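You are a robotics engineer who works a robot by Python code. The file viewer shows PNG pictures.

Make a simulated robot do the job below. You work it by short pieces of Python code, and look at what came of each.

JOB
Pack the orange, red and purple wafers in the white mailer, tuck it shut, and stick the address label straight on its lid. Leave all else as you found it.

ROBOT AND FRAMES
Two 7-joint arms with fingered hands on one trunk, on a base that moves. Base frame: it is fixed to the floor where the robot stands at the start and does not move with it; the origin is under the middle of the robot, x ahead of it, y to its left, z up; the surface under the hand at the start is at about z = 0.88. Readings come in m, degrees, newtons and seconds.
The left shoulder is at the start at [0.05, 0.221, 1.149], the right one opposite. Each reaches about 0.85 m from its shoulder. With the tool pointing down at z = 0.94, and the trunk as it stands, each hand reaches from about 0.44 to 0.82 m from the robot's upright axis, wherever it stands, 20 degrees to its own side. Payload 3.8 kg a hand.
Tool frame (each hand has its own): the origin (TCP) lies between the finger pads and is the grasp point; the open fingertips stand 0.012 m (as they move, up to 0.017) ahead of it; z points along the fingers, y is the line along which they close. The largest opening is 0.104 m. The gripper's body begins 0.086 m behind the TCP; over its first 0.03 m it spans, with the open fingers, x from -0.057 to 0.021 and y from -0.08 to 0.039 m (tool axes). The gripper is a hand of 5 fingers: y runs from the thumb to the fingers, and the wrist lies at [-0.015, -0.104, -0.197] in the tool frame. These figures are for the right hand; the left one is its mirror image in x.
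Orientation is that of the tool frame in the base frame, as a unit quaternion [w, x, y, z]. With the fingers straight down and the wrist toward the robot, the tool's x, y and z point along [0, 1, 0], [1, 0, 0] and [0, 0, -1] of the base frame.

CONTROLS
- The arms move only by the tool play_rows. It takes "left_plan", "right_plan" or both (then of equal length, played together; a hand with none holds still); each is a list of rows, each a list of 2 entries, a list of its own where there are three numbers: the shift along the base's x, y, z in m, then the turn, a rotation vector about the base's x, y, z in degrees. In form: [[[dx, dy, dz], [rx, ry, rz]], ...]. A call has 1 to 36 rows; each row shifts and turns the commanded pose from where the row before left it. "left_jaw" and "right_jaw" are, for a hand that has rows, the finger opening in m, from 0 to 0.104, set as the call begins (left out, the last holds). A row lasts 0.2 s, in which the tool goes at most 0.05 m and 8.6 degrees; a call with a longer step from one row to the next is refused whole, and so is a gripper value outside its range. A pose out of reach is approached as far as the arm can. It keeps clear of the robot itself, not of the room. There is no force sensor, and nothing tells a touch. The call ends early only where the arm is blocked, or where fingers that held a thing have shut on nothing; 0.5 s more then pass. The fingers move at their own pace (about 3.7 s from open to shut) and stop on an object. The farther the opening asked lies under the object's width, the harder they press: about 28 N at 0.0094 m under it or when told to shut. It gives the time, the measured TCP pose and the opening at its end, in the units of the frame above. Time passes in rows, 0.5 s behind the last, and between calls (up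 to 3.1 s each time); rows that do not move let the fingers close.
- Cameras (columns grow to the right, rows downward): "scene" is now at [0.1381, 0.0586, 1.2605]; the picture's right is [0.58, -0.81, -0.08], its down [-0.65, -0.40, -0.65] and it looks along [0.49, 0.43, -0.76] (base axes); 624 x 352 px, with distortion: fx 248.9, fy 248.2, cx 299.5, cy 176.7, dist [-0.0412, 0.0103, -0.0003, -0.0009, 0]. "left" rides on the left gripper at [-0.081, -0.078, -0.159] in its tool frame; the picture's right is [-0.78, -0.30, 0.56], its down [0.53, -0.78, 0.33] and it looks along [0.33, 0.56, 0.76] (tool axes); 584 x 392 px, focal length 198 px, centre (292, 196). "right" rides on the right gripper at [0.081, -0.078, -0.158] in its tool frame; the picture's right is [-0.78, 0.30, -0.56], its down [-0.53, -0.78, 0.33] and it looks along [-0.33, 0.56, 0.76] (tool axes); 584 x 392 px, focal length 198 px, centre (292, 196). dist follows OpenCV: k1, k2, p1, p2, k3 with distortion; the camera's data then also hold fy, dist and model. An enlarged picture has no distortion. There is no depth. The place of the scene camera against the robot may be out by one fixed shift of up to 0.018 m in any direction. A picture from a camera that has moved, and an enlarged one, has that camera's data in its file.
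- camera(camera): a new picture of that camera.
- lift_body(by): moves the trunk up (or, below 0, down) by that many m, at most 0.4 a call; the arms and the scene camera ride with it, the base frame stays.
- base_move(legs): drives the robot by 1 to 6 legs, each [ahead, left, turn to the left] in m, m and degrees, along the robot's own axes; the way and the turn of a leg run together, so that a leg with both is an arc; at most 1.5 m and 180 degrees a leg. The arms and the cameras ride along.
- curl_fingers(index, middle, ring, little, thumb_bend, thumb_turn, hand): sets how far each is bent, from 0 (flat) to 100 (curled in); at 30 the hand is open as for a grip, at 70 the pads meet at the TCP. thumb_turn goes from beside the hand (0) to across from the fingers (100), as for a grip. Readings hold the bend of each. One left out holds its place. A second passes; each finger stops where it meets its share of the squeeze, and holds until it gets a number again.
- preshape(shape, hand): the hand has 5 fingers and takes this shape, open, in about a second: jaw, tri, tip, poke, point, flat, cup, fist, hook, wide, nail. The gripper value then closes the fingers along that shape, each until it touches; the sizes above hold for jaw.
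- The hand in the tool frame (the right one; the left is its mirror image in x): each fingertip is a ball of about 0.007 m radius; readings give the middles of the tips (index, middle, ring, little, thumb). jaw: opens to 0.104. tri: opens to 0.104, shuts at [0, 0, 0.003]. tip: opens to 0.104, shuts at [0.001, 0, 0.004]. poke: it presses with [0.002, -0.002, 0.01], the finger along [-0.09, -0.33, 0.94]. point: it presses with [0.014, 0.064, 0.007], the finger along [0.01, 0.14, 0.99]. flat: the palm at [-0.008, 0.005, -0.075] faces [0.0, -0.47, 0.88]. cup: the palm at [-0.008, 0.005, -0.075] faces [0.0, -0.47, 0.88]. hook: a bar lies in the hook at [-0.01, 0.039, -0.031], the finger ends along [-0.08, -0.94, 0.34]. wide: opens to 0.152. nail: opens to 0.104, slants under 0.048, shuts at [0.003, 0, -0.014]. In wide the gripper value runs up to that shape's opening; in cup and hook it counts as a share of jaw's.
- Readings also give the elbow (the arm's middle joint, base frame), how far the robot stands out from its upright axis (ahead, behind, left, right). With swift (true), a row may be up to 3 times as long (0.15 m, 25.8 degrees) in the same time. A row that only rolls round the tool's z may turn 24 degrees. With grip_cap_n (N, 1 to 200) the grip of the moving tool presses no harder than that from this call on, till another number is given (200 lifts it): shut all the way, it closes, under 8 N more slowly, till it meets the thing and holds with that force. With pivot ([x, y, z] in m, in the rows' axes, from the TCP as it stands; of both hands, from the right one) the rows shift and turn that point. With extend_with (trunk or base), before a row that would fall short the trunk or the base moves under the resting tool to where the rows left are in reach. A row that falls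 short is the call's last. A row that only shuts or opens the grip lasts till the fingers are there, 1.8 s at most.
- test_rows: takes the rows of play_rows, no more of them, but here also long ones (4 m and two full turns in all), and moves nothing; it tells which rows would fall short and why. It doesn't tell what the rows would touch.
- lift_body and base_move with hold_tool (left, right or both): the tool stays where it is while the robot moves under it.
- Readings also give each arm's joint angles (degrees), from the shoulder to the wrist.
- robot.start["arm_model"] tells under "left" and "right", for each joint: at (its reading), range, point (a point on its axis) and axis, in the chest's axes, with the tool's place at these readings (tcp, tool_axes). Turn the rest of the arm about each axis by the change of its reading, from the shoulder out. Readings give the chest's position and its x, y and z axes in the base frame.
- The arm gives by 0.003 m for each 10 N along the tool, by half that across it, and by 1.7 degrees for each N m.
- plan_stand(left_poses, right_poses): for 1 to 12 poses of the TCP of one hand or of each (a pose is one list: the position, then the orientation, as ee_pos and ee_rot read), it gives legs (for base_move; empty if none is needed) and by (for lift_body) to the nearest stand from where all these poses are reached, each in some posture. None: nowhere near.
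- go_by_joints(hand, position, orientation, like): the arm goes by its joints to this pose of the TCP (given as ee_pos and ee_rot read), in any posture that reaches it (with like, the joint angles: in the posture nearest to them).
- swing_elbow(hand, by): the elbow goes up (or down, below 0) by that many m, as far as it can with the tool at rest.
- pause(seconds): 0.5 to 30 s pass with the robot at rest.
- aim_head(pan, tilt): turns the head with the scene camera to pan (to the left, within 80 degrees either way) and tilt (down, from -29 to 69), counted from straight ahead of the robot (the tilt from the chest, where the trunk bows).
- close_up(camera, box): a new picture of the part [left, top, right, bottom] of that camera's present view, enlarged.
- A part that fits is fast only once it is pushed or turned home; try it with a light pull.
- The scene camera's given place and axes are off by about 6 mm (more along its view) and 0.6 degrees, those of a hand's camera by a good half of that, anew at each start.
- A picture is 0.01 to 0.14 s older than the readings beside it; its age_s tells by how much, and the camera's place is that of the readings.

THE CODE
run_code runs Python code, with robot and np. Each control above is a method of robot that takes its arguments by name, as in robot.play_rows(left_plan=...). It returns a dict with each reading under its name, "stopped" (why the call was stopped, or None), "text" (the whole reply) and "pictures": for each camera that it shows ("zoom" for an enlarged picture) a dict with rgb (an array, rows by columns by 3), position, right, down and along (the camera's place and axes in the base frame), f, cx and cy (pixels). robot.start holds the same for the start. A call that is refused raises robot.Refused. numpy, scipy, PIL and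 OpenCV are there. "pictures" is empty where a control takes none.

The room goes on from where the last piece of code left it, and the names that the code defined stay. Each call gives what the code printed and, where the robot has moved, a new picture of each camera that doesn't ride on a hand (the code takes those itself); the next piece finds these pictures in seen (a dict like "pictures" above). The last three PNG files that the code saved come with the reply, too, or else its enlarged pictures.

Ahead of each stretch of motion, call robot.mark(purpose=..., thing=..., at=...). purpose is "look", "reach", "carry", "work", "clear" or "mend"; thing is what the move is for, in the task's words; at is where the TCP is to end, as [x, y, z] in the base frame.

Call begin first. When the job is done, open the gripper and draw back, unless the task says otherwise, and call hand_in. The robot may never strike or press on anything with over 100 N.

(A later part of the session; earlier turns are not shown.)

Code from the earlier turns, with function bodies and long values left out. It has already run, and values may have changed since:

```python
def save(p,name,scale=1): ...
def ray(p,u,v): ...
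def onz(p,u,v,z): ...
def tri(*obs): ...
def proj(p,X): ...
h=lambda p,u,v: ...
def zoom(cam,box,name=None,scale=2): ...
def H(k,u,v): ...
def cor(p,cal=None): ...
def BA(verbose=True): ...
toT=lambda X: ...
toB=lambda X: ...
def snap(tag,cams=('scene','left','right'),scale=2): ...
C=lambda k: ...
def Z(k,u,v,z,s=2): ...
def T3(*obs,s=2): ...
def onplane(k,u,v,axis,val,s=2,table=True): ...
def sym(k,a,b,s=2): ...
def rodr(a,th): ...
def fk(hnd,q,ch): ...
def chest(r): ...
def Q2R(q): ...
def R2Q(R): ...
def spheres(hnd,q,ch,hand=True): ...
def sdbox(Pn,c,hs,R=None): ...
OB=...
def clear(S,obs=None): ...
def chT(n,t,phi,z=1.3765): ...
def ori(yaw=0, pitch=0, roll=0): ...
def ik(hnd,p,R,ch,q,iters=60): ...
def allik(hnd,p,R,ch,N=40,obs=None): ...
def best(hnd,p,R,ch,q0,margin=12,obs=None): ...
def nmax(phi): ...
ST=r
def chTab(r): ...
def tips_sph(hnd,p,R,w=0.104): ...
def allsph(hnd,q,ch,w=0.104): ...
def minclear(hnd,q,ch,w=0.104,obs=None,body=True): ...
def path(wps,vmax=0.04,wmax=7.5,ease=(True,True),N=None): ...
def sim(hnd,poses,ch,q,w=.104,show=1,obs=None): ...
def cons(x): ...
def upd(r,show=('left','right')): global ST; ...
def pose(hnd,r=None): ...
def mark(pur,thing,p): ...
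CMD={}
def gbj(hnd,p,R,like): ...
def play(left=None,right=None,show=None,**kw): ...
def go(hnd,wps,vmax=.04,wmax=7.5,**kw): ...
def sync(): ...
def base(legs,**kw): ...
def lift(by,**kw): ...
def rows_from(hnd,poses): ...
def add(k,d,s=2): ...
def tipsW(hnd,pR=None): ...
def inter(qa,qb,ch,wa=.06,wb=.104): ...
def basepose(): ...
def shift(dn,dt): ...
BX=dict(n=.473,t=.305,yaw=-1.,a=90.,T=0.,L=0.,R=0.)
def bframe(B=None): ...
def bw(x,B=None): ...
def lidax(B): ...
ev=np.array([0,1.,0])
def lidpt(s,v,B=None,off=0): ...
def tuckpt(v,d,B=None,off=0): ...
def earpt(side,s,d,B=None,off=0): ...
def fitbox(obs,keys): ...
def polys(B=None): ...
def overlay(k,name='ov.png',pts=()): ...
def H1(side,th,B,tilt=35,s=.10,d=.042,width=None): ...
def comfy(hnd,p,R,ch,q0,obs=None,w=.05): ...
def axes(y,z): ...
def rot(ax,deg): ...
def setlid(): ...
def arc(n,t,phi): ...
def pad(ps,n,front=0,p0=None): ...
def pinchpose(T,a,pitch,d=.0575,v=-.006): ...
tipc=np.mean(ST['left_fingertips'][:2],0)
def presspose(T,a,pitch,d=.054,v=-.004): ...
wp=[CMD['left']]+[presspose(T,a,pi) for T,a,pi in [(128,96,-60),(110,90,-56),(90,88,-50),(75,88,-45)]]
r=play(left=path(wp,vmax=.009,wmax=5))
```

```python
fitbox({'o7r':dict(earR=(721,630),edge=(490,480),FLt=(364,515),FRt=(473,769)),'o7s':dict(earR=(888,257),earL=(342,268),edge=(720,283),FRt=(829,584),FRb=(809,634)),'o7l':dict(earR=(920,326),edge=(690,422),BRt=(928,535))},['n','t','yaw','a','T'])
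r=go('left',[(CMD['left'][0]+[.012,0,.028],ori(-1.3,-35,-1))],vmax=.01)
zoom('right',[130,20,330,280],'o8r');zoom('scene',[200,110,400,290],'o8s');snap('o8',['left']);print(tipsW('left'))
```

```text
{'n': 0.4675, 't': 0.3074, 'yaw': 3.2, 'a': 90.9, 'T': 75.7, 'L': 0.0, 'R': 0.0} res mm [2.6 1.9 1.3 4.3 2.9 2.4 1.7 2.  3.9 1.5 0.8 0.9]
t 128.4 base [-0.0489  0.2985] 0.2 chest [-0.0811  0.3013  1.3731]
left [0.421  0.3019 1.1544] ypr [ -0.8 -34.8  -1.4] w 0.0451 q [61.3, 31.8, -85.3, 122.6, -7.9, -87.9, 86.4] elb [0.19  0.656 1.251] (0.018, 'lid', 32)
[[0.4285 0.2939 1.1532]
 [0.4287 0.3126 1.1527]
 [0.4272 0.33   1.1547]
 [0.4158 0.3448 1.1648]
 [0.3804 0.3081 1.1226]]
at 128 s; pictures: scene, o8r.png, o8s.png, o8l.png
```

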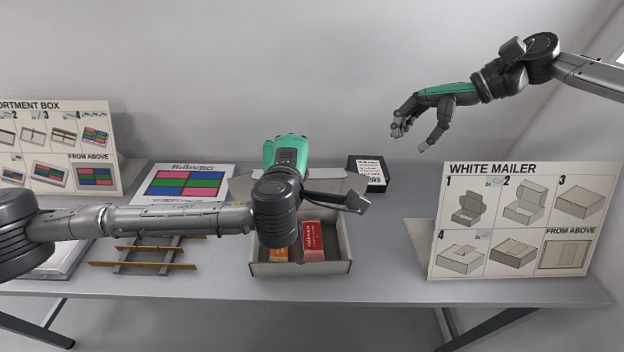

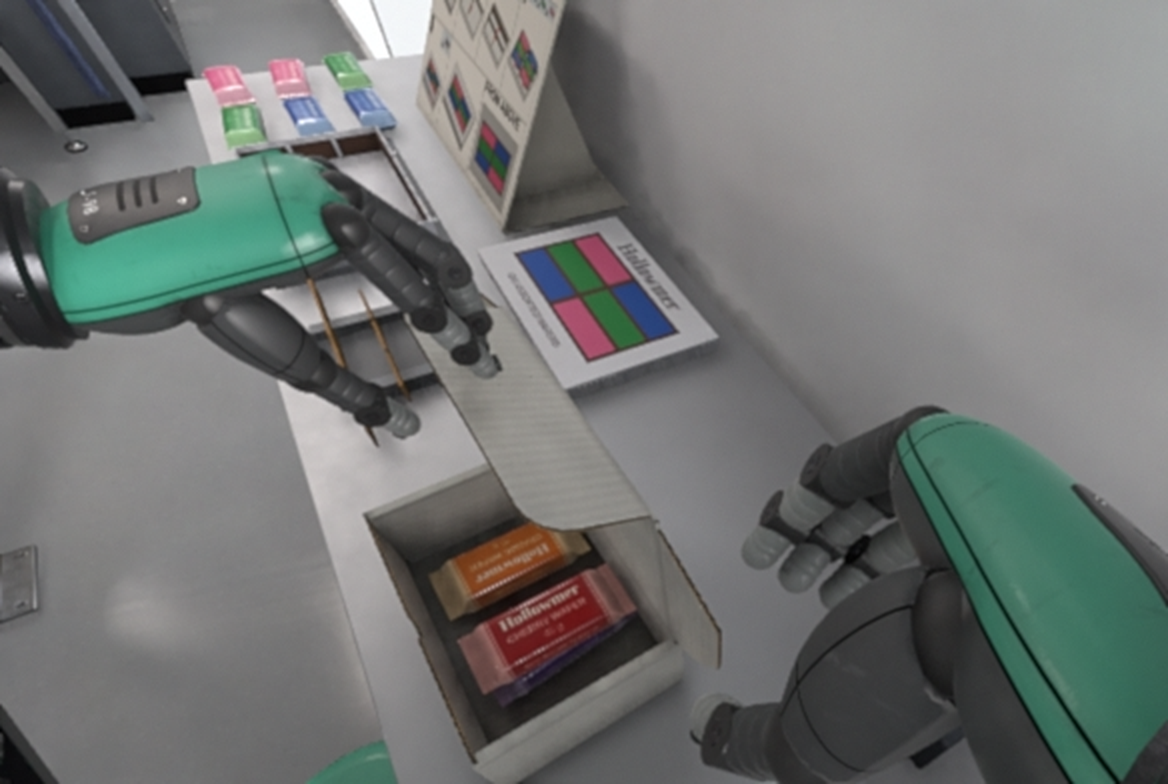

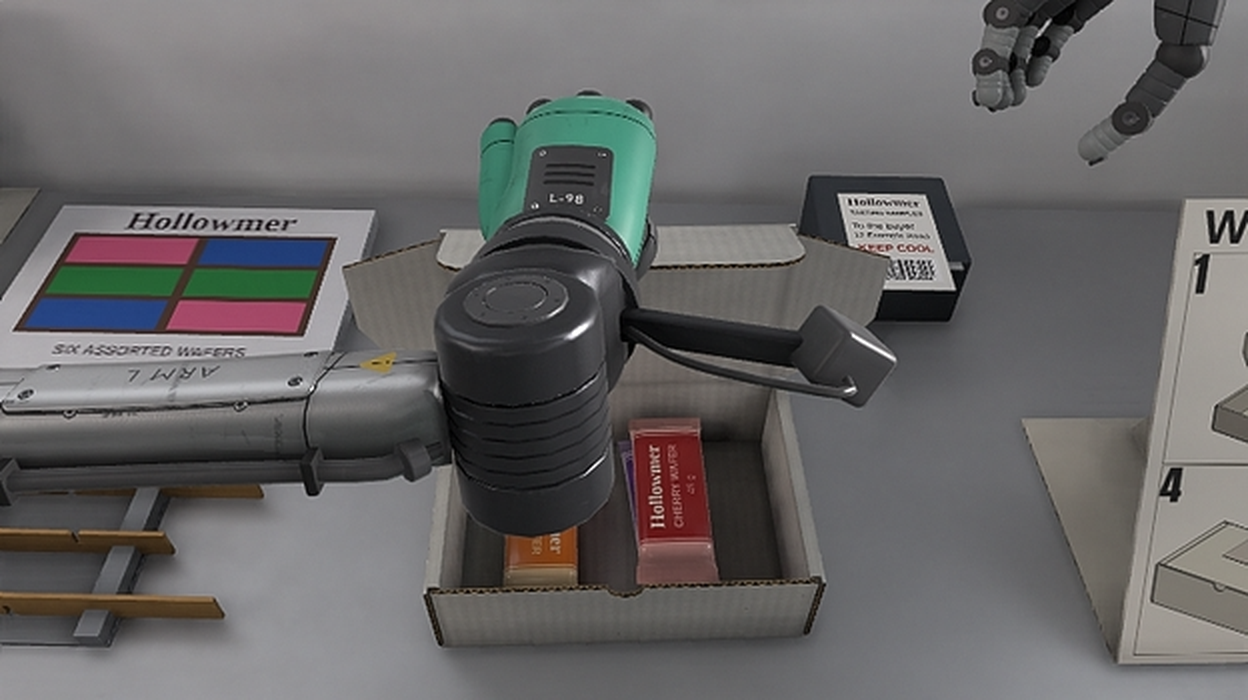

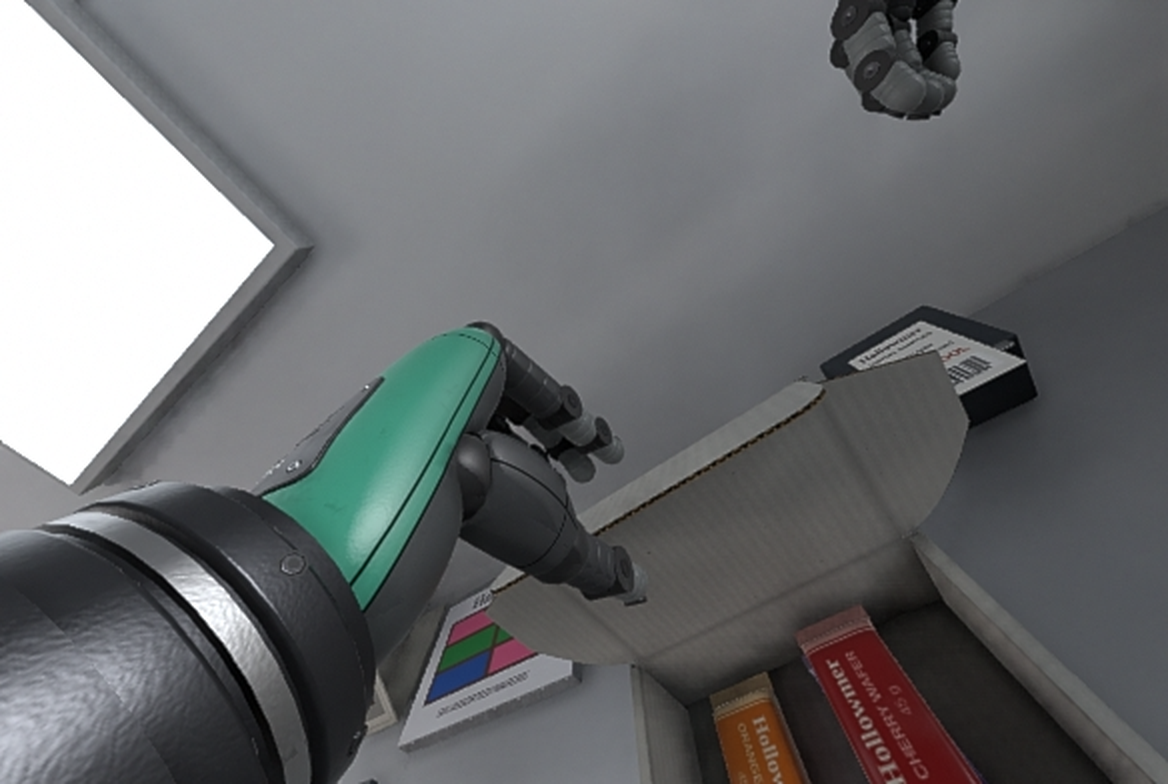

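```python
fitbox({'o8r':dict(earR=(721,630),edge=(480,448),FLt=(364,515),FRt=(473,769)),'o8s':dict(earR=(888,257),earL=(342,268),edge=(720,265),FRt=(829,584),FRb=(809,634),FLt=(422,595),FLb=(438,646)),'o8l':dict(earR=(937,350),edge=(700,470),BRt=(919,531))},['n','t','yaw','a','T']);setlid()
def earpose(side,th,psi,a=90,gam=25,s=.105,d=.052,B=None,out=0):
    sg=1 if side=='L' else -1;B=dict(B or BX,a=a,**{side:th});Rb=bframe(B)[1]
    ps,g=np.radians([psi,gam]);ei=np.array([-1.,0,0]);es=np.array([0,0,1.])
    ed=sg*ev*np.cos(ps)+ei*np.sin(ps);eo=sg*ev*np.sin(ps)-ei*np.cos(ps)
    R=Rb@axes(eo,-ed*np.cos(g)-es*np.sin(g))
    return earpt(side,s,d+out,B)-R@[0,0,.0035],R
seq=[(0,18,90,28),(45,45,90,28),(97,68,90,28),(97,68,70,26),(97,68,52,24)]
obsE=['card','table','box','rack','disp']
for ch in [chT(-.05,.3,0),chT(-.13,.3,0),chT(-.2,.3,0)]:
    print(ch[0]);qs={'left':[30,30,-60,100,0,-60,60],'right':[30,30,-60,100,0,-60,60]}
    for sq in seq:
        o=[]
        for hnd,sd in (('left','L'),('right','R')):
            c=comfy(hnd,*earpose(sd,*sq),ch,qs[hnd],obsE,.003);qs[hnd]=c[0];o+=c
        print(sq,*o,inter(qs['left'],qs['right'],ch,0,0))
```

```text
{'n': 0.4695, 't': 0.3071, 'yaw': 2.8, 'a': 90.2, 'T': 65.4, 'L': 0.0, 'R': 0.0} res mm [2.1 2.2 4.  5.5 3.8 1.4 1.3 1.3 2.8 1.9 2.6 0.9 0.3 0.4]
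[-0.08    0.3     1.3765]
(0, 18, 90, 28) [  2.  46. -20. 107.  50. -22.  65.] [-0.    0.73  1.17] 0.0 (0.089, 'box', 33) [ 17.  54. -38. 101.  65. -15.  59.] [ 0.04 -0.15  1.2 ] 0.0 (0.028, 'card', 25) 0.295
(45, 45, 90, 28) [-16.  17. -13. 123. -15. -40. 102.] [-0.09  0.6   1.1 ] 0.0 (0.075, 'chest', 14) [-12.  20. -13. 120.  -5. -38.  95.] [-0.07 -0.01  1.1 ] 0.0 (0.081, 'box', 33) 0.258
(97, 68, 90, 28) [-10.   7. -33. 118. -55. -66. 132.] [-0.07  0.54  1.09] 0.0 (-0.004, 'chest', 11) [ -9.   9. -31. 118. -50. -61. 128.] [-0.06  0.05  1.09] 0.0 (0.006, 'chest', 11) 0.044
(97, 68, 70, 26) [-17.   9. -34. 118. -63. -62. 140.] [-0.1   0.55  1.09] 0.0 (-0.023, 'chest', 14) [-17.  10. -31. 119. -58. -55. 136.] [-0.1   0.05  1.09] 0.0 (-0.012, 'chest', 14) 0.053
(97, 68, 52, 24) [-21.  10. -34. 115. -70. -58. 150.] [-0.12  0.56  1.1 ] 0.0 (-0.031, 'chest', 15) [-22.  10. -31. 116. -66. -50. 146.] [-0.12  0.04  1.1 ] 0.0 (-0.021, 'chest', 15) 0.059
[-0.16    0.3     1.3765]
(0, 18, 90, 28) [ 21.  40. -29.  89.  62. -23.  53.] [-0.01  0.7   1.17] 0.0 (0.089, 'box', 33) [ 23.  31. -23.  81.  74. -32.  32.] [ 0.   -0.06  1.15] 0.0 (0.028, 'card', 25) 0.288
(45, 45, 90, 28) [  0.  16. -15. 108. -10. -40. 100.] [-0.09  0.6   1.09] 0.0 (0.081, 'box', 33) [  4.  19. -16. 105.  -1. -37.  94.] [-0.07 -0.01  1.1 ] 0.0 (0.081, 'box', 33) 0.261
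(97, 68, 90, 28) [  5.   6. -31. 104. -48. -64. 132.] [-0.07  0.54  1.09] 0.0 (0.018, 'chest', 9) [  5.   7. -30. 104. -43. -59. 128.] [-0.07  0.06  1.09] 0.0 (0.027, 'chest', 9) 0.045
(97, 68, 70, 26) [ -3.   6. -31. 106. -55. -60. 138.] [-0.11  0.54  1.08] 0.0 (0.006, 'chest', 10) [ -3.   7. -29. 106. -50. -54. 133.] [-0.11  0.06  1.08] 0.0 (0.014, 'chest', 10) 0.051
(97, 68, 52, 24) [ -8.   6. -31. 104. -63. -56. 146.] [-0.14  0.53  1.08] 0.0 (0.0, 'chest', 11) [ -8.   6. -28. 104. -59. -49. 141.] [-0.14  0.06  1.08] 0.0 (0.008, 'chest', 11) 0.056
[-0.23    0.3     1.3765]
(0, 18, 90, 28) [ 33.  29. -28.  68.  73. -27.  33.] [-0.03  0.65  1.17] 0.0 (0.089, 'box', 33) [ 38.  22. -23.  57.  81. -35.  16.] [ 0.   -0.02  1.18] 0.0 (0.028, 'card', 25) 0.302
(45, 45, 90, 28) [ 14.  15. -18.  93.  -7. -37. 100.] [-0.09  0.59  1.11] 0.0 (0.081, 'box', 33) [ 18.  17. -20.  88.   3. -34.  93.] [-0.08  0.    1.12] 0.0 (0.081, 'box', 33) 0.254
(97, 68, 90, 28) [ 17.   4. -31.  89. -44. -62. 134.] [-0.08  0.53  1.11] 0.0 (0.035, 'chest', 7) [ 18.   5. -30.  89. -39. -56. 130.] [-0.07  0.07  1.11] 0.0 (0.043, 'chest', 7) 0.039
(97, 68, 70, 26) [ 10.   4. -30.  93. -51. -58. 138.] [-0.12  0.53  1.09] 0.0 (0.02, 'chest', 7) [ 10.   5. -28.  93. -46. -52. 134.] [-0.11  0.07  1.09] 0.0 (0.026, 'chest', 7) 0.051
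(97, 68, 52, 24) [  5.   4. -30.  91. -58. -54. 146.] [-0.14  0.52  1.09] 0.0 (0.01, 'chest', 9) [  4.   4. -27.  92. -54. -47. 141.] [-0.14  0.07  1.09] 0.0 (0.011, 'box', 34) 0.056
at 128 s; pictures: none, as the robot has not moved
```

```python
ch=chT(-.2+.02,.3,0,1.26)
qs={'left':[40,35,-45,85,70,-27,40],'right':[40,35,-45,85,70,-27,40]}
for sq in seq:
    o=[]
    for hnd,sd in (('left','L'),('right','R')):
        q,e=ik(hnd,*earpose(sd,*sq),ch,qs[hnd]);qs[hnd]=q;o+=[q.round(),fk(hnd,q,ch)[2][3].round(2),round(e,3),minclear(hnd,q,ch,0,obsE)]
    print(sq,*o,inter(qs['left'],qs['right'],ch,0,0))
for hnd,p,R in [('left',[.42,.33,1.03],ori(-60,0,0)),('left',[.35,.33,.97],ori(-60,0,0)),('right',[.315,.3,.995],ori(20,-40,0)),('right',[.585,.084,.958],ori(0,-60,0)),('right',[.345,.307,.975],ori(0,-45,0))]:
    print(hnd,*comfy(hnd,p,R,ch,[40,30,-60,90,0,-60,60],['card','table','rack'],.003))
```

```text
(0, 18, 90, 28) [ 40.  43. -36.  88.  63. -33.  64.] [-0.01  0.71  1.1 ] 0.0 (0.088, 'box', 33) [ 45.  39. -39.  79.  76. -34.  48.] [ 0.01 -0.09  1.11] 0.0 (0.028, 'card', 25) 0.294
(45, 45, 90, 28) [ 24.  32. -28. 110.   2. -56. 111.] [-0.04  0.66  1.04] 0.0 (0.08, 'box', 33) [ 29.  34. -31. 105.  10. -51. 108.] [-0.03 -0.07  1.05] 0.0 (0.08, 'box', 33) 0.256
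(97, 68, 90, 28) [ 26.  12. -36. 106. -31. -81. 126.] [-0.02  0.56  1.01] 0.0 (0.068, 'box', 34) [ 28.  14. -36. 105. -25. -76. 125.] [-0.02  0.02  1.02] 0.0 (0.068, 'box', 34) 0.045
(97, 68, 70, 26) [ 19.  14. -38. 111. -35. -80. 131.] [-0.05  0.58  1.  ] 0.0 (0.042, 'box', 34) [ 21.  17. -38. 111. -30. -75. 129.] [-0.05  0.01  1.  ] 0.0 (0.042, 'box', 34) 0.049
(97, 68, 52, 24) [ 14.  17. -40. 112. -40. -76. 137.] [-0.08  0.59  0.99] 0.0 (0.011, 'box', 34) [ 15.  20. -39. 112. -35. -71. 136.] [-0.08 -0.    0.99] 0.0 (0.011, 'box', 34) 0.053
left [ 73.  21. -66.  63.  83. -64. -26.] [0.1  0.6  1.19] 0.0 (0.128, 'table', 32)
left [ 62.  31. -66.  85.  75. -60. -15.] [0.07 0.65 1.15] 0.0 (0.068, 'table', 32)
right [ 19.  30. -49. 118. -19. -46.  54.] [-0.06 -0.05  1.02] 0.0 (0.09, 'table', 35)
right [ 54.  19. -69.  36. -86. -33. 152.] [0.07 0.01 1.1 ] 0.0 (0.028, 'card', 22)
right [ 21.  16. -55. 104. -47. -61.  71.] [-0.05  0.02  1.  ] 0.0 (0.069, 'table', 35)
at 128 s; pictures: none, as the robot has not moved
```

```python
mark('reach',"side ears of the mailer's lid",earpose('L',0,18,90,28)[0])
r=base([[-.15,0,0]])
r=lift(-.11)
upd(robot.aim_head(pan=0,tilt=33),[])
def setflaps():
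    o,Rb=bframe();es,ei=lidax(BX);th=np.radians(BX['T']);et=np.cos(th)*es+np.sin(th)*ei
    OB['lid']=(lidpt(.0745,0),np.array([.0745,.106,.002]),Rb@np.c_[es,ev,np.cross(es,ev)])
    OB['tuck']=(tuckpt(0,.034),np.array([.034,.103,.002]),Rb@np.c_[et,ev,np.cross(et,ev)])
    OB.pop('ears',None)
    for sd in 'LR':
        e=earpt(sd,.075,1)-earpt(sd,.075,0);OB['ear'+sd]=(earpt(sd,.08,.033),np.array([.05,.033,.002]),np.c_[Rb@es,e,np.cross(Rb@es,e)])
    OB['box']=(bw([-.076,0,-.036]),np.array([.078,.12,.037]),Rb)
setflaps()
def two(wl,wr,vmax=.04,wmax=7.5):
    wl=[CMD['left']]+wl;wr=[CMD['right']]+wr
    n=max(len(path(wl,vmax,wmax)),len(path(wr,vmax,wmax)));return path(wl,vmax,wmax,N=n),path(wr,vmax,wmax,N=n)
def pre(sd):
    a=earpose(sd,0,25,90,28,out=.045);b=earpose(sd,0,18,90,28,out=.028)
    return [(a[0]+[-.035,0,0],a[1]),b]
psL,psR=two(pre('L'),pre('R'))
QL=sim('left',psL,chTab(ST),ST['left_joint angles'],.03,2);QR=sim('right',psR,chTab(ST),ST['right_joint angles'],.03,1)
snap('o9',['scene'])
```

```text
t 130.3 base [-0.2037  0.2999] 0.8 chest [-0.2333  0.3005  1.3711]
left [0.2695 0.3033 1.1557] ypr [ -0.7 -35.   -1.5] w 0.0451 q [61.3, 31.8, -85.3, 122.6, -8.0, -87.9, 86.5] elb [0.04  0.653 1.248] (0.142, 'chest', 23)
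right [0.3091 0.0795 1.2016] ypr [40.  -0.1 30. ] w 0.0454 q [90.6, 60.1, -92.1, 79.8, 131.1, -63.4, -20.2] elb [-0.013 -0.16   1.372] (0.119, 'card', 38)
t 132.2 base [-0.202   0.3023] 0.3 chest [-0.2167  0.2999  1.2595]
left [0.2731 0.3032 1.0462] ypr [ -0.8 -35.   -1.4] w 0.0451 q [24.2, 17.5, -52.0, 125.1, -28.1, -79.0, 53.2] elb [-0.054  0.588  0.999] (0.084, 'box', 35)
right [0.3119 0.0798 1.0914] ypr [40.1  0.  30. ] w 0.0454 q [58.1, 54.2, -40.6, 83.6, 105.0, -79.0, -9.8] elb [-0.007 -0.145  1.172] (0.067, 'card', 29)
0 [0.273 0.315 1.047] [ 22.  20. -50. 127. -27. -78.  55.] 0.0 (0.084, 'box', 35) [-0.06  0.6   1.  ]
2 [0.276 0.361 1.051] [ 16.  26. -41. 132. -22. -72.  64.] 0.0 (0.084, 'box', 35) [-0.09  0.63  1.  ]
4 [0.285 0.408 1.055] [  9.  32. -29. 135. -13. -65.  73.] 0.0 (0.083, 'box', 35) [-0.12  0.66  1.01]
6 [0.303 0.451 1.059] [  5.  36. -17. 133.   0. -57.  79.] 0.0 (0.085, 'box', 35) [-0.14  0.69  1.02]
8 [0.336 0.488 1.063] [  7.  39. -10. 125.  18. -49.  80.] 0.0 (0.095, 'earL', 32) [-0.13  0.7   1.03]
10 [0.394 0.51  1.066] [ 19.  42. -14. 108.  41. -42.  74.] 0.0 (0.048, 'earL', 32) [-0.09  0.71  1.05]
12 [0.449 0.5   1.067] [ 35.  39. -23.  89.  61. -39.  57.] 0.0 (0.018, 'earL', 32) [-0.03  0.7   1.08]
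13 [0.459 0.495 1.067] [ 38.  38. -24.  84.  66. -40.  51.] 0.0 (0.012, 'earL', 35) [-0.02  0.69  1.08]
0 [0.312 0.08  1.091] [ 56.  56. -40.  85. 105. -76.  -8.] 0.0 (0.065, 'card', 29) [-0.01 -0.15  1.17]
1 [0.312 0.08  1.089] [ 53.  58. -39.  89. 106. -71.  -3.] 0.0 (0.063, 'card', 29) [-0.03 -0.16  1.17]
2 [0.313 0.08  1.087] [ 49.  62. -37.  93. 106. -64.   2.] 0.0 (0.062, 'card', 29) [-0.04 -0.17  1.17]
3 [0.315 0.08  1.085] [ 45.  65. -36.  97. 106. -57.   7.] 0.0 (0.058, 'card', 38) [-0.06 -0.18  1.17]
4 [0.318 0.08  1.083] [ 41.  68. -36. 100. 105. -50.  14.] 0.0 (0.054, 'card', 38) [-0.07 -0.18  1.17]
5 [0.322 0.081 1.081] [ 39.  70. -36. 103. 103. -42.  21.] 0.0 (0.05, 'card', 38) [-0.09 -0.19  1.18]
6 [0.328 0.082 1.079] [ 37.  72. -37. 106.  99. -35.  30.] 0.0 (0.046, 'card', 38) [-0.09 -0.19  1.18]
7 [0.336 0.083 1.076] [ 36.  74. -39. 108.  92. -29.  42.] 0.0 (0.041, 'card', 38) [-0.1  -0.2   1.19]
8 [0.349 0.085 1.074] [ 36.  73. -41. 109.  79. -25.  58.] 0.0 (0.034, 'card', 38) [-0.1  -0.19  1.18]
9 [0.372 0.088 1.07 ] [ 36.  68. -41. 107.  65. -24.  74.] 0.0 (0.024, 'card', 38) [-0.08 -0.18  1.17]
10 [0.408 0.095 1.067] [ 39.  60. -41. 100.  62. -26.  75.] 0.0 (0.01, 'card', 29) [-0.06 -0.16  1.14]
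11 [0.445 0.103 1.067] [ 45.  53. -44.  90.  68. -27.  68.] 0.0 (0.005, 'card', 28) [-0.03 -0.14  1.13]
12 [0.467 0.114 1.067] [ 51.  48. -47.  81.  83. -28.  50.] 0.0 (0.003, 'card', 28) [-0.   -0.12  1.13]
13 [0.478 0.12  1.067] [ 53.  45. -46.  75.  89. -31.  41.] 0.0 (0.003, 'card', 26) [ 0.01 -0.11  1.13]
at 133 s; pictures: scene, o9s.png
```

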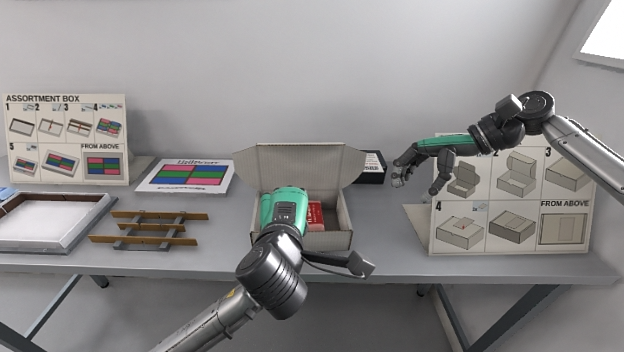

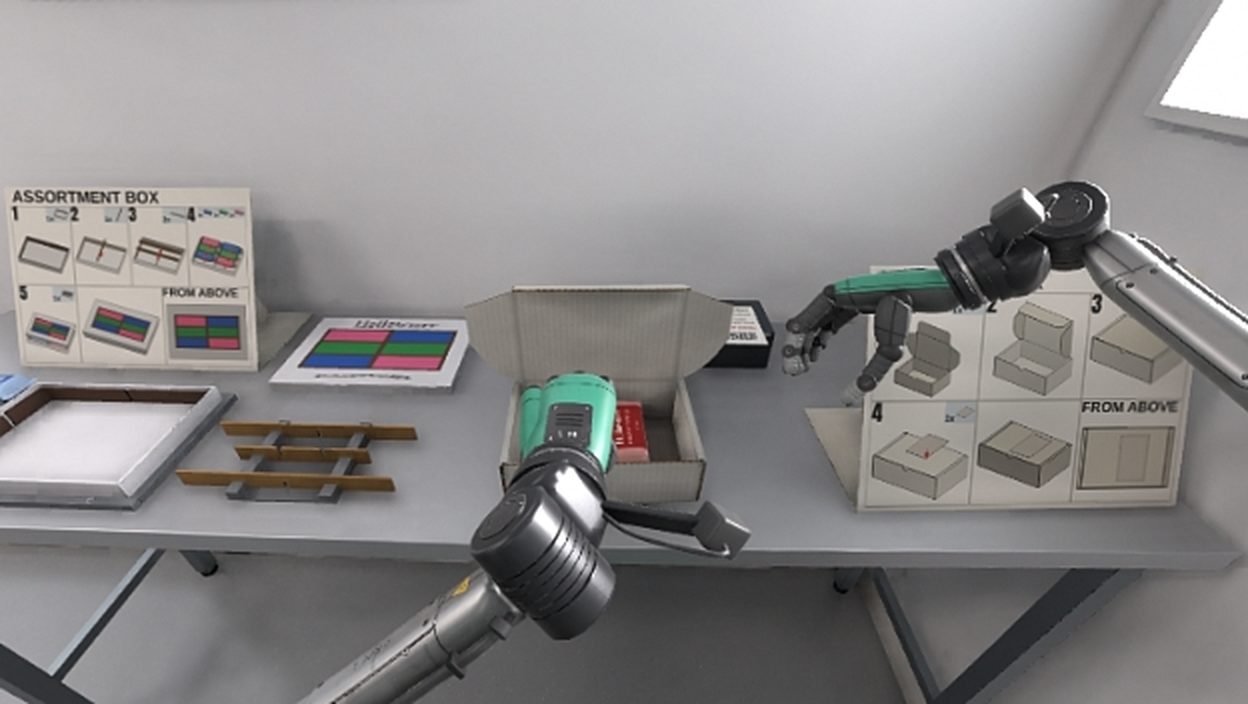

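```python
def pre(sd):
    a=earpose(sd,0,32,90,30,s=.15,out=.022);b=earpose(sd,0,26,90,30,s=.152,out=.012)
    return [(a[0]+[-.045,0,0],a[1]),b]
psL,psR=two([(np.array([.30,.44,1.07]),earpose('L',0,55,90,35)[1])]+pre('L'),pre('R'))
QL=sim('left',psL,chTab(ST),ST['left_joint angles'],.03,2);QR=sim('right',psR,chTab(ST),ST['right_joint angles'],.03,2)
cl=[min(minclear(h_,q,chTab(ST),.03)[0] for q in Q) for h_,Q in (('left',QL),('right',QR))];print(cl,min(minclear('right',q,chTab(ST),.03,['card'])[0] for q in QR))
if min(cl)>.008:
    r=play(left=psL,right=psR,left_jaw=.03,right_jaw=.03)
    snap('p1',['left','right']);zoom('scene',[190,100,420,270],'p1s')
```

```text
0 [0.273 0.306 1.046] [ 23.  17. -52. 125. -30. -80.  56.] 0.0 (0.082, 'chest', 10) [-0.06  0.59  1.  ]
2 [0.273 0.319 1.047] [ 19.  14. -50. 125. -38. -82.  66.] 0.0 (0.064, 'chest', 10) [-0.08  0.57  0.99]
4 [0.274 0.336 1.048] [ 16.  12. -48. 125. -43. -84.  77.] 0.0 (0.048, 'chest', 10) [-0.09  0.56  0.98]
6 [0.277 0.356 1.05 ] [ 13.   9. -44. 125. -46. -85.  87.] 0.0 (0.035, 'chest', 9) [-0.11  0.55  0.98]
8 [0.282 0.385 1.055] [  9.   9. -37. 128. -43. -84.  96.] 0.0 (0.03, 'chest', 9) [-0.12  0.55  0.97]
10 [0.296 0.43  1.067] [  6.  10. -24. 133. -26. -79.  98.] 0.0 (0.048, 'chest', 9) [-0.13  0.56  0.97]
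12 [0.349 0.471 1.093] [ 14.  16.  -8. 126.   6. -71.  86.] 0.0 (0.083, 'earL', 32) [-0.1   0.6   0.99]
14 [0.421 0.487 1.112] [ 27.  22.  -6. 106.  30. -60.  70.] 0.0 (0.026, 'earL', 32) [-0.04  0.63  1.02]
16 [0.46  0.477 1.114] [ 36.  22.  -9.  93.  38. -57.  62.] 0.0 (0.015, 'earL', 33) [-0.01  0.63  1.05]
0 [0.312 0.08  1.092] [ 57.  55. -40.  85. 105. -77.  -8.] 0.0 (0.066, 'card', 29) [-0.01 -0.15  1.17]
2 [0.313 0.081 1.093] [ 51.  60. -38.  92. 106. -67.   1.] 0.0 (0.066, 'card', 29) [-0.04 -0.16  1.17]
4 [0.315 0.083 1.095] [ 45.  66. -36.  99. 105. -56.  12.] 0.0 (0.063, 'card', 38) [-0.06 -0.18  1.18]
6 [0.32  0.086 1.097] [ 41.  71. -36. 105. 101. -44.  26.] 0.0 (0.061, 'card', 38) [-0.08 -0.19  1.19]
8 [0.329 0.09  1.099] [ 39.  74. -39. 111.  89. -34.  46.] 0.0 (0.06, 'card', 38) [-0.1  -0.2   1.19]
10 [0.344 0.096 1.102] [ 39.  74. -40. 114.  67. -30.  75.] 0.0 (0.057, 'card', 38) [-0.09 -0.2   1.19]
12 [0.384 0.111 1.107] [ 39.  63. -38. 112.  45. -37.  97.] 0.0 (0.05, 'card', 38) [-0.07 -0.17  1.15]
14 [0.444 0.13  1.112] [ 48.  51. -42.  98.  46. -39.  91.] 0.0 (0.021, 'earR', 32) [-0.02 -0.13  1.13]
16 [0.476 0.137 1.114] [ 55.  46. -46.  86.  60. -36.  75.] 0.0 (0.015, 'earR', 33) [ 0.01 -0.11  1.14]
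[0.015, 0.015] 0.035
t 137.3 base [-0.2021  0.3024] 0.3 chest [-0.2172  0.2997  1.2617]
left [0.4596 0.4768 1.1117] ypr [ 28.8   0.1 -60. ] w 0.0299 q [36.2, 24.9, -12.5, 93.0, 39.3, -54.2, 64.5] elb [-0.009  0.638  1.053] (0.013, 'earL', 33)
right [0.4759 0.1383 1.1132] ypr [-23.2  -0.   60. ] w 0.0295 q [53.6, 45.0, -43.9, 86.2, 59.3, -36.5, 73.6] elb [ 0.012 -0.11   1.14 ] (0.014, 'earR', 33)
at 137 s; pictures: scene, p1l.png, p1r.png, p1s.png
```

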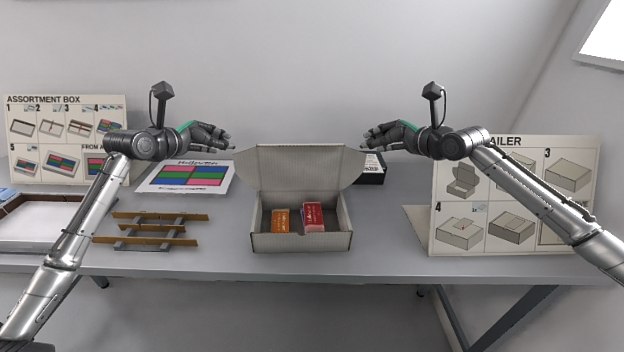

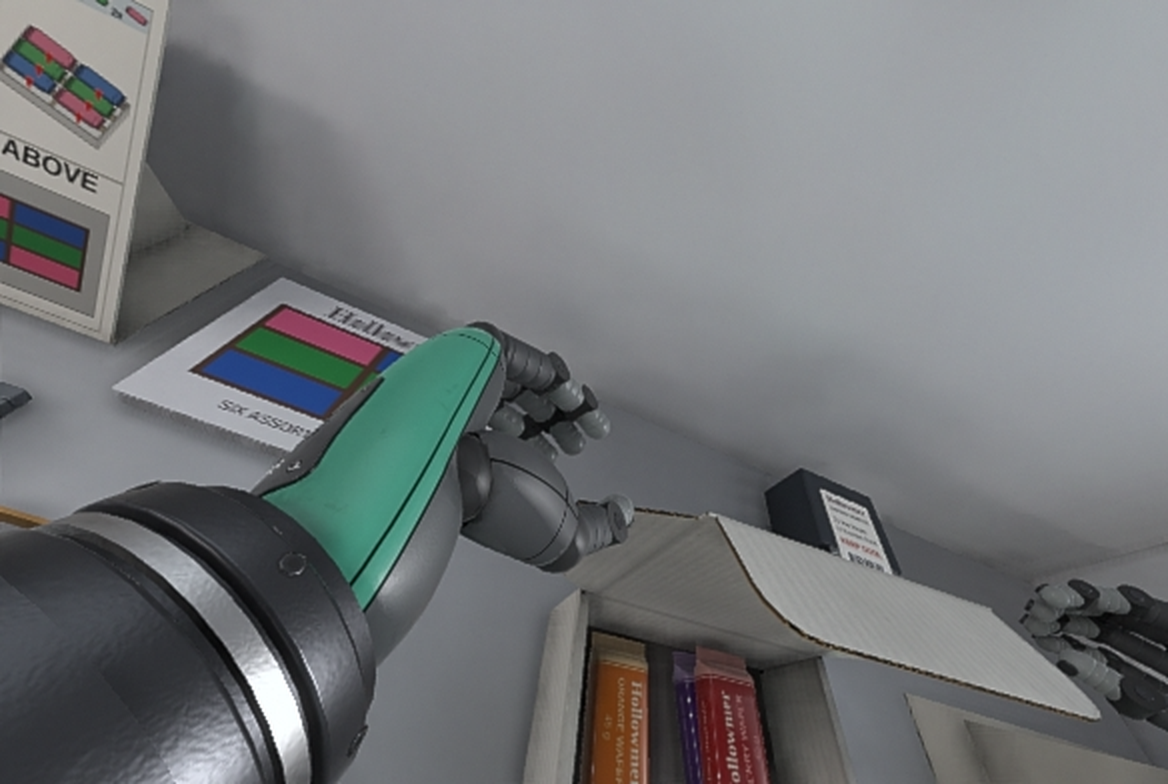

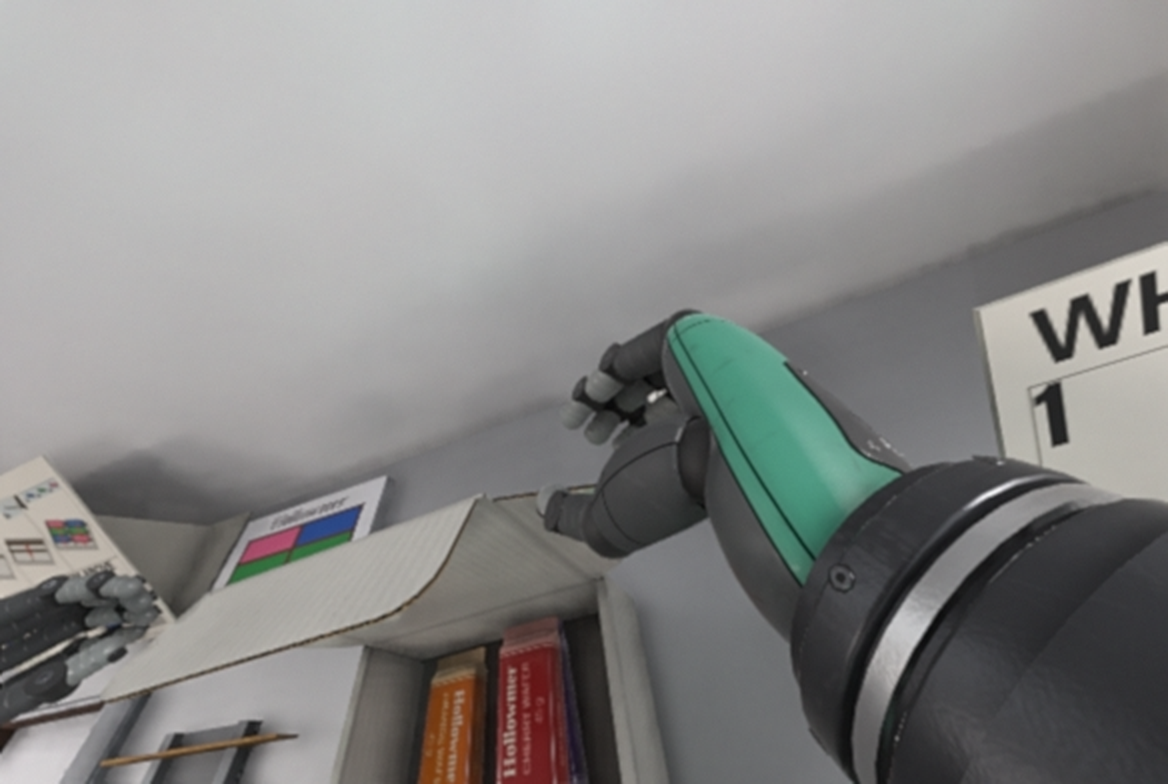

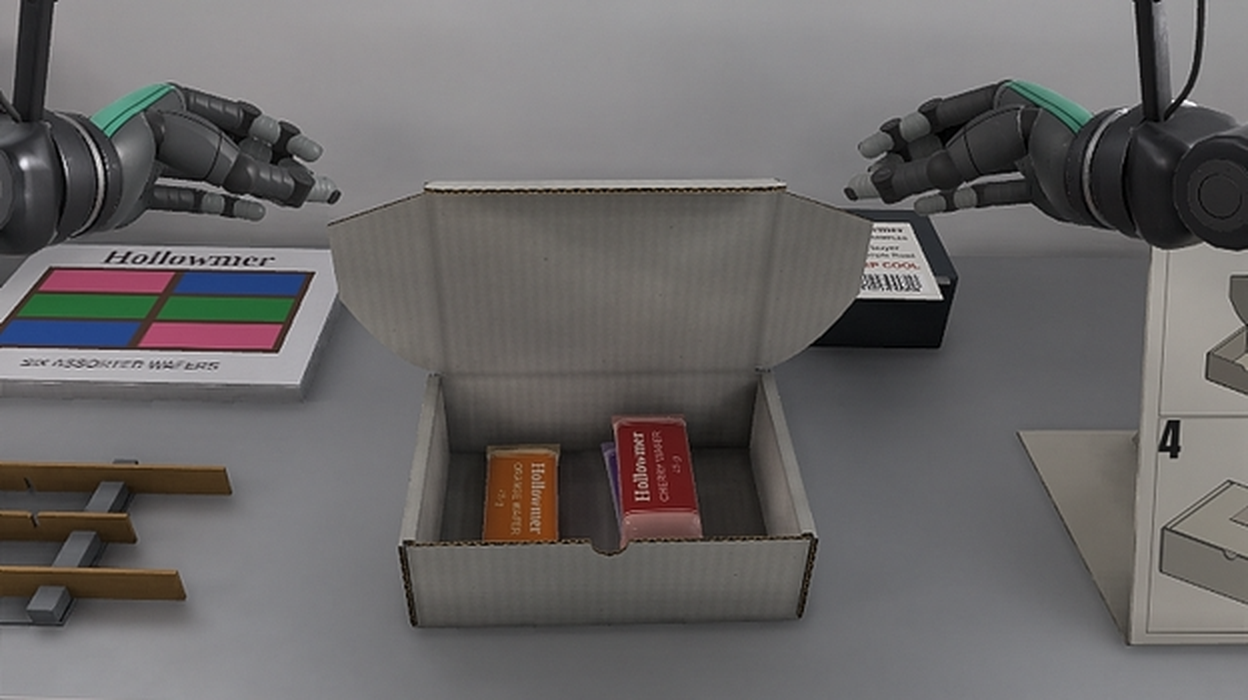

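```python
fitbox({'p1s':dict(FLt=(398,545),FRt=(819,537),FLb=(412,626),FRb=(803,618),earL=(328,224),earR=(874,223),BLt=(427,372),BRt=(772,369),edge=(600,189)),'p1l':dict(BLt=(565,590),lidL=(703,514),edge=(900,672)),'p1r':dict(BRt=(622,580),lidR=(486,494),edge=(300,645))},['n','t','yaw','a','T']);setflaps()
for h_ in ('left','right'):print(proj(C('p1s'),toB(tipsW(h_)))*2)
psL,psR=two([earpose('L',0,24,90,30,s=.106,d=.050)],[earpose('R',0,24,90,30,s=.106,d=.050)],vmax=.015)
r=play(left=psL,right=psR)
snap('p2',['left','right']);zoom('scene',[190,100,420,270],'p2s');
```

```text
{'n': 0.471, 't': 0.3077, 'yaw': 3.0, 'a': 89.7, 'T': 65.2, 'L': 0.0, 'R': 0.0} res mm [ 1.1  0.6  0.4  0.4  1.6  1.3  3.1  1.5  0.6 17.7  9.4  6.9 19.8  6.3  1.3]
[[319.7411 160.5692]
 [310.359  184.4   ]
 [294.3704 204.9244]
 [266.1812 220.8628]
 [334.147  199.1451]]
[[881.144  154.1027]
 [890.6231 178.4204]
 [905.2293 197.8812]
 [932.4065 213.9801]
 [870.5974 194.1489]]
t 139.4 base [-0.202   0.3024] 0.3 chest [-0.2169  0.2997  1.2617]
left [0.4609 0.4634 1.0664] ypr [ 27.3   0.2 -59.9] w 0.0299 q [33.0, 23.4, -13.8, 89.7, 40.3, -48.4, 60.5] elb [-0.016  0.632  1.041] (0.004, 'earL', 33)
right [0.4759 0.1506 1.067 ] ypr [-21.3  -0.1  60.2] w 0.0295 q [50.5, 42.4, -45.3, 82.6, 60.9, -31.3, 68.5] elb [ 0.01  -0.103  1.123] (0.004, 'earR', 33)
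at 139 s; pictures: scene, p2l.png, p2r.png, p2s.png
```

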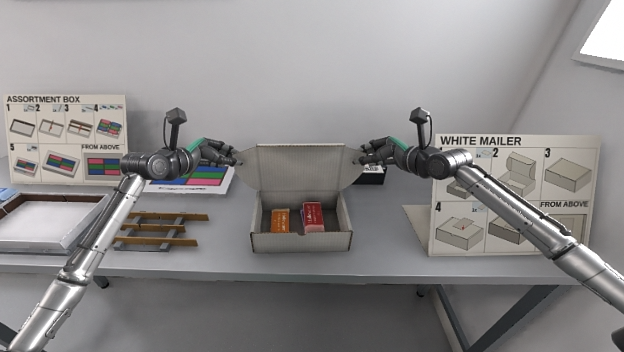

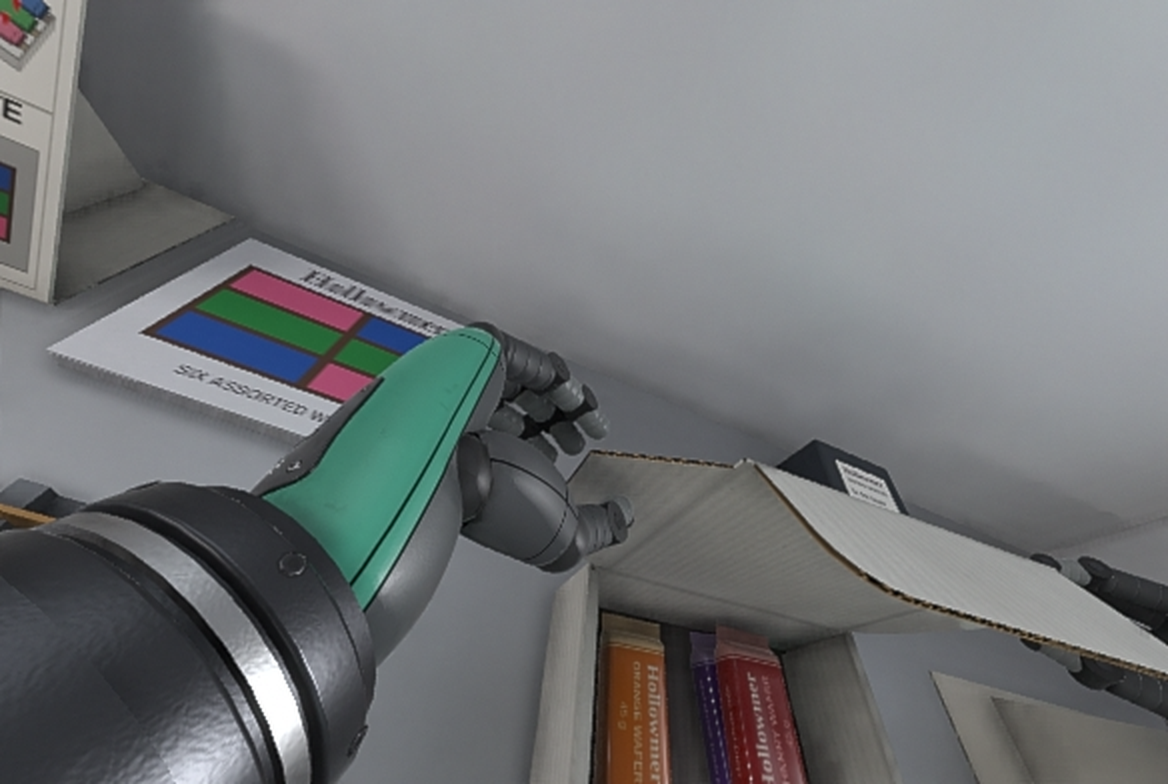

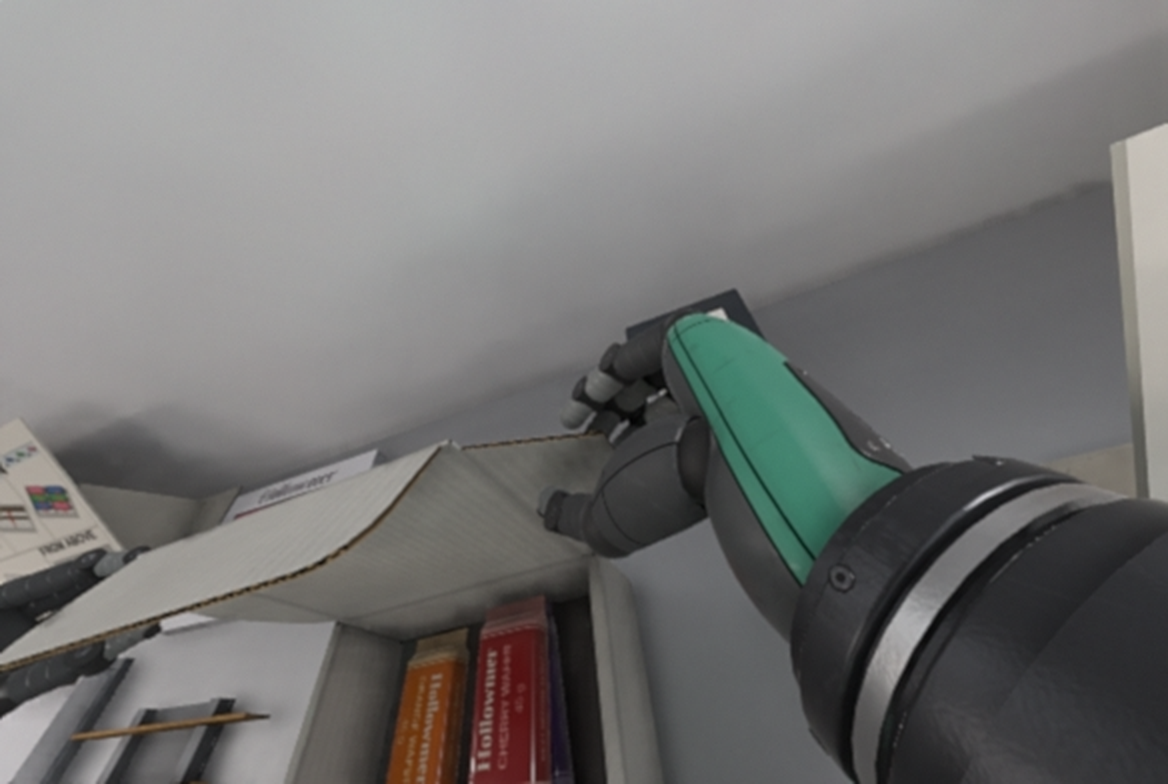

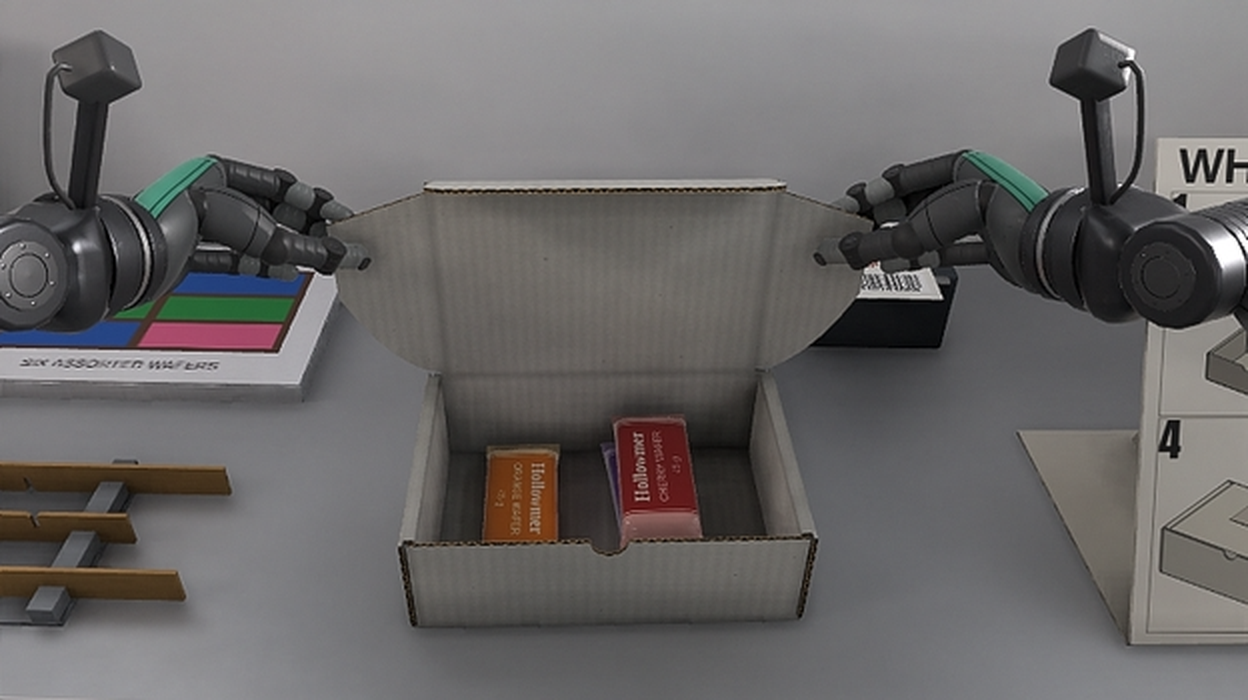

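```python
E=lambda sd,th,psi,a=90,gam=30:earpose(sd,th,psi,a,gam,s=.106,d=.050)
mark('work',"side ears of the mailer's lid",E('L',97,68)[0])
psL=path([CMD['left'],E('L',9,24)],N=5);psR=path([CMD['right'],E('R',9,24)],N=5)
r=play(left=psL,right=psR,left_jaw=0.,right_jaw=0.,grip_cap_n=10)
sq=[(22,30),(37,39),(52,48),(67,56),(82,63),(97,69)]
psL,psR=two([E('L',*s) for s in sq],[E('R',*s) for s in sq],vmax=.006,wmax=4)
QL=sim('left',psL,chTab(ST),ST['left_joint angles'],0,5,obsE);QR=sim('right',psR,chTab(ST),ST['right_joint angles'],0,5,obsE);print(inter(QL[-1],QR[-1],chTab(ST),0,0))
if not r['stopped'] and max(r['left_width'],r['right_width'])<.01:
    r=play(left=psL,right=psR)
snap('p3',['left','right']);zoom('scene',[190,100,420,270],'p3s');
```

```text
t 140.9 base [-0.202   0.3024] 0.3 chest [-0.2168  0.3003  1.2602]
left [0.4538 0.463  1.0658] ypr [ 27.2   0.1 -59.8] w 0.0013 q [31.9, 24.9, -14.5, 91.9, 40.2, -48.4, 62.4] elb [-0.026  0.641  1.042] (-0.01, 'earL', 32)
right [0.468  0.1505 1.0679] ypr [-21.3  -0.2  60.1] w 0.0001 q [49.4, 43.7, -44.8, 85.0, 59.7, -31.6, 70.2] elb [ 0.002 -0.105  1.12 ] (-0.011, 'earR', 32)
0 [0.451 0.463 1.068] [ 31.  25. -14.  94.  38. -49.  64.] 0.0 (0.089, 'box', 33) [-0.03  0.64  1.04]
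5 [0.427 0.449 1.068] [ 23.  14. -14. 106.   3. -58.  88.] 0.0 (0.082, 'box', 33) [-0.05  0.59  1.  ]
10 [0.414 0.423 1.068] [ 21.   1. -20. 107. -28. -68. 104.] 0.0 (0.039, 'chest', 7) [-0.06  0.52  0.99]
14 [0.413 0.405 1.068] [ 23.  -5. -24. 102. -41. -74. 112.] 0.0 (0.023, 'chest', 7) [-0.05  0.49  1.  ]
0 [0.467 0.151 1.068] [ 49.  44. -44.  86.  56. -32.  74.] 0.0 (0.045, 'card', 28) [ 0.   -0.11  1.12]
5 [0.442 0.163 1.068] [ 37.  38. -36. 102.  15. -50. 109.] 0.0 (0.08, 'card', 29) [-0.02 -0.09  1.08]
10 [0.426 0.187 1.068] [ 35.  26. -39. 106. -10. -71. 124.] 0.0 (0.073, 'box', 34) [-0.01 -0.03  1.04]
14 [0.424 0.205 1.068] [ 37.  19. -42. 103. -19. -81. 129.] 0.0 (0.07, 'box', 34) [0.   0.01 1.04]
0.035
t 144.4 base [-0.202   0.3024] 0.3 chest [-0.217   0.3005  1.26  ]
left [0.4135 0.4072 1.0672] ypr [ 72.8   0.  -60.3] w 0.0022 q [30.6, 8.4, -34.7, 102.2, -31.8, -81.8, 123.9] elb [-0.02   0.549  1.016] (0.032, 'earL', 32)
right [0.4233 0.2036 1.0681] ypr [-66.7  -0.1  60.5] w 0.0018 q [36.9, 19.1, -42.0, 103.1, -19.8, -80.5, 129.6] elb [0.002 0.002 1.04 ] (0.034, 'earR', 32)
at 144 s; pictures: scene, p3l.png, p3r.png, p3s.png
```

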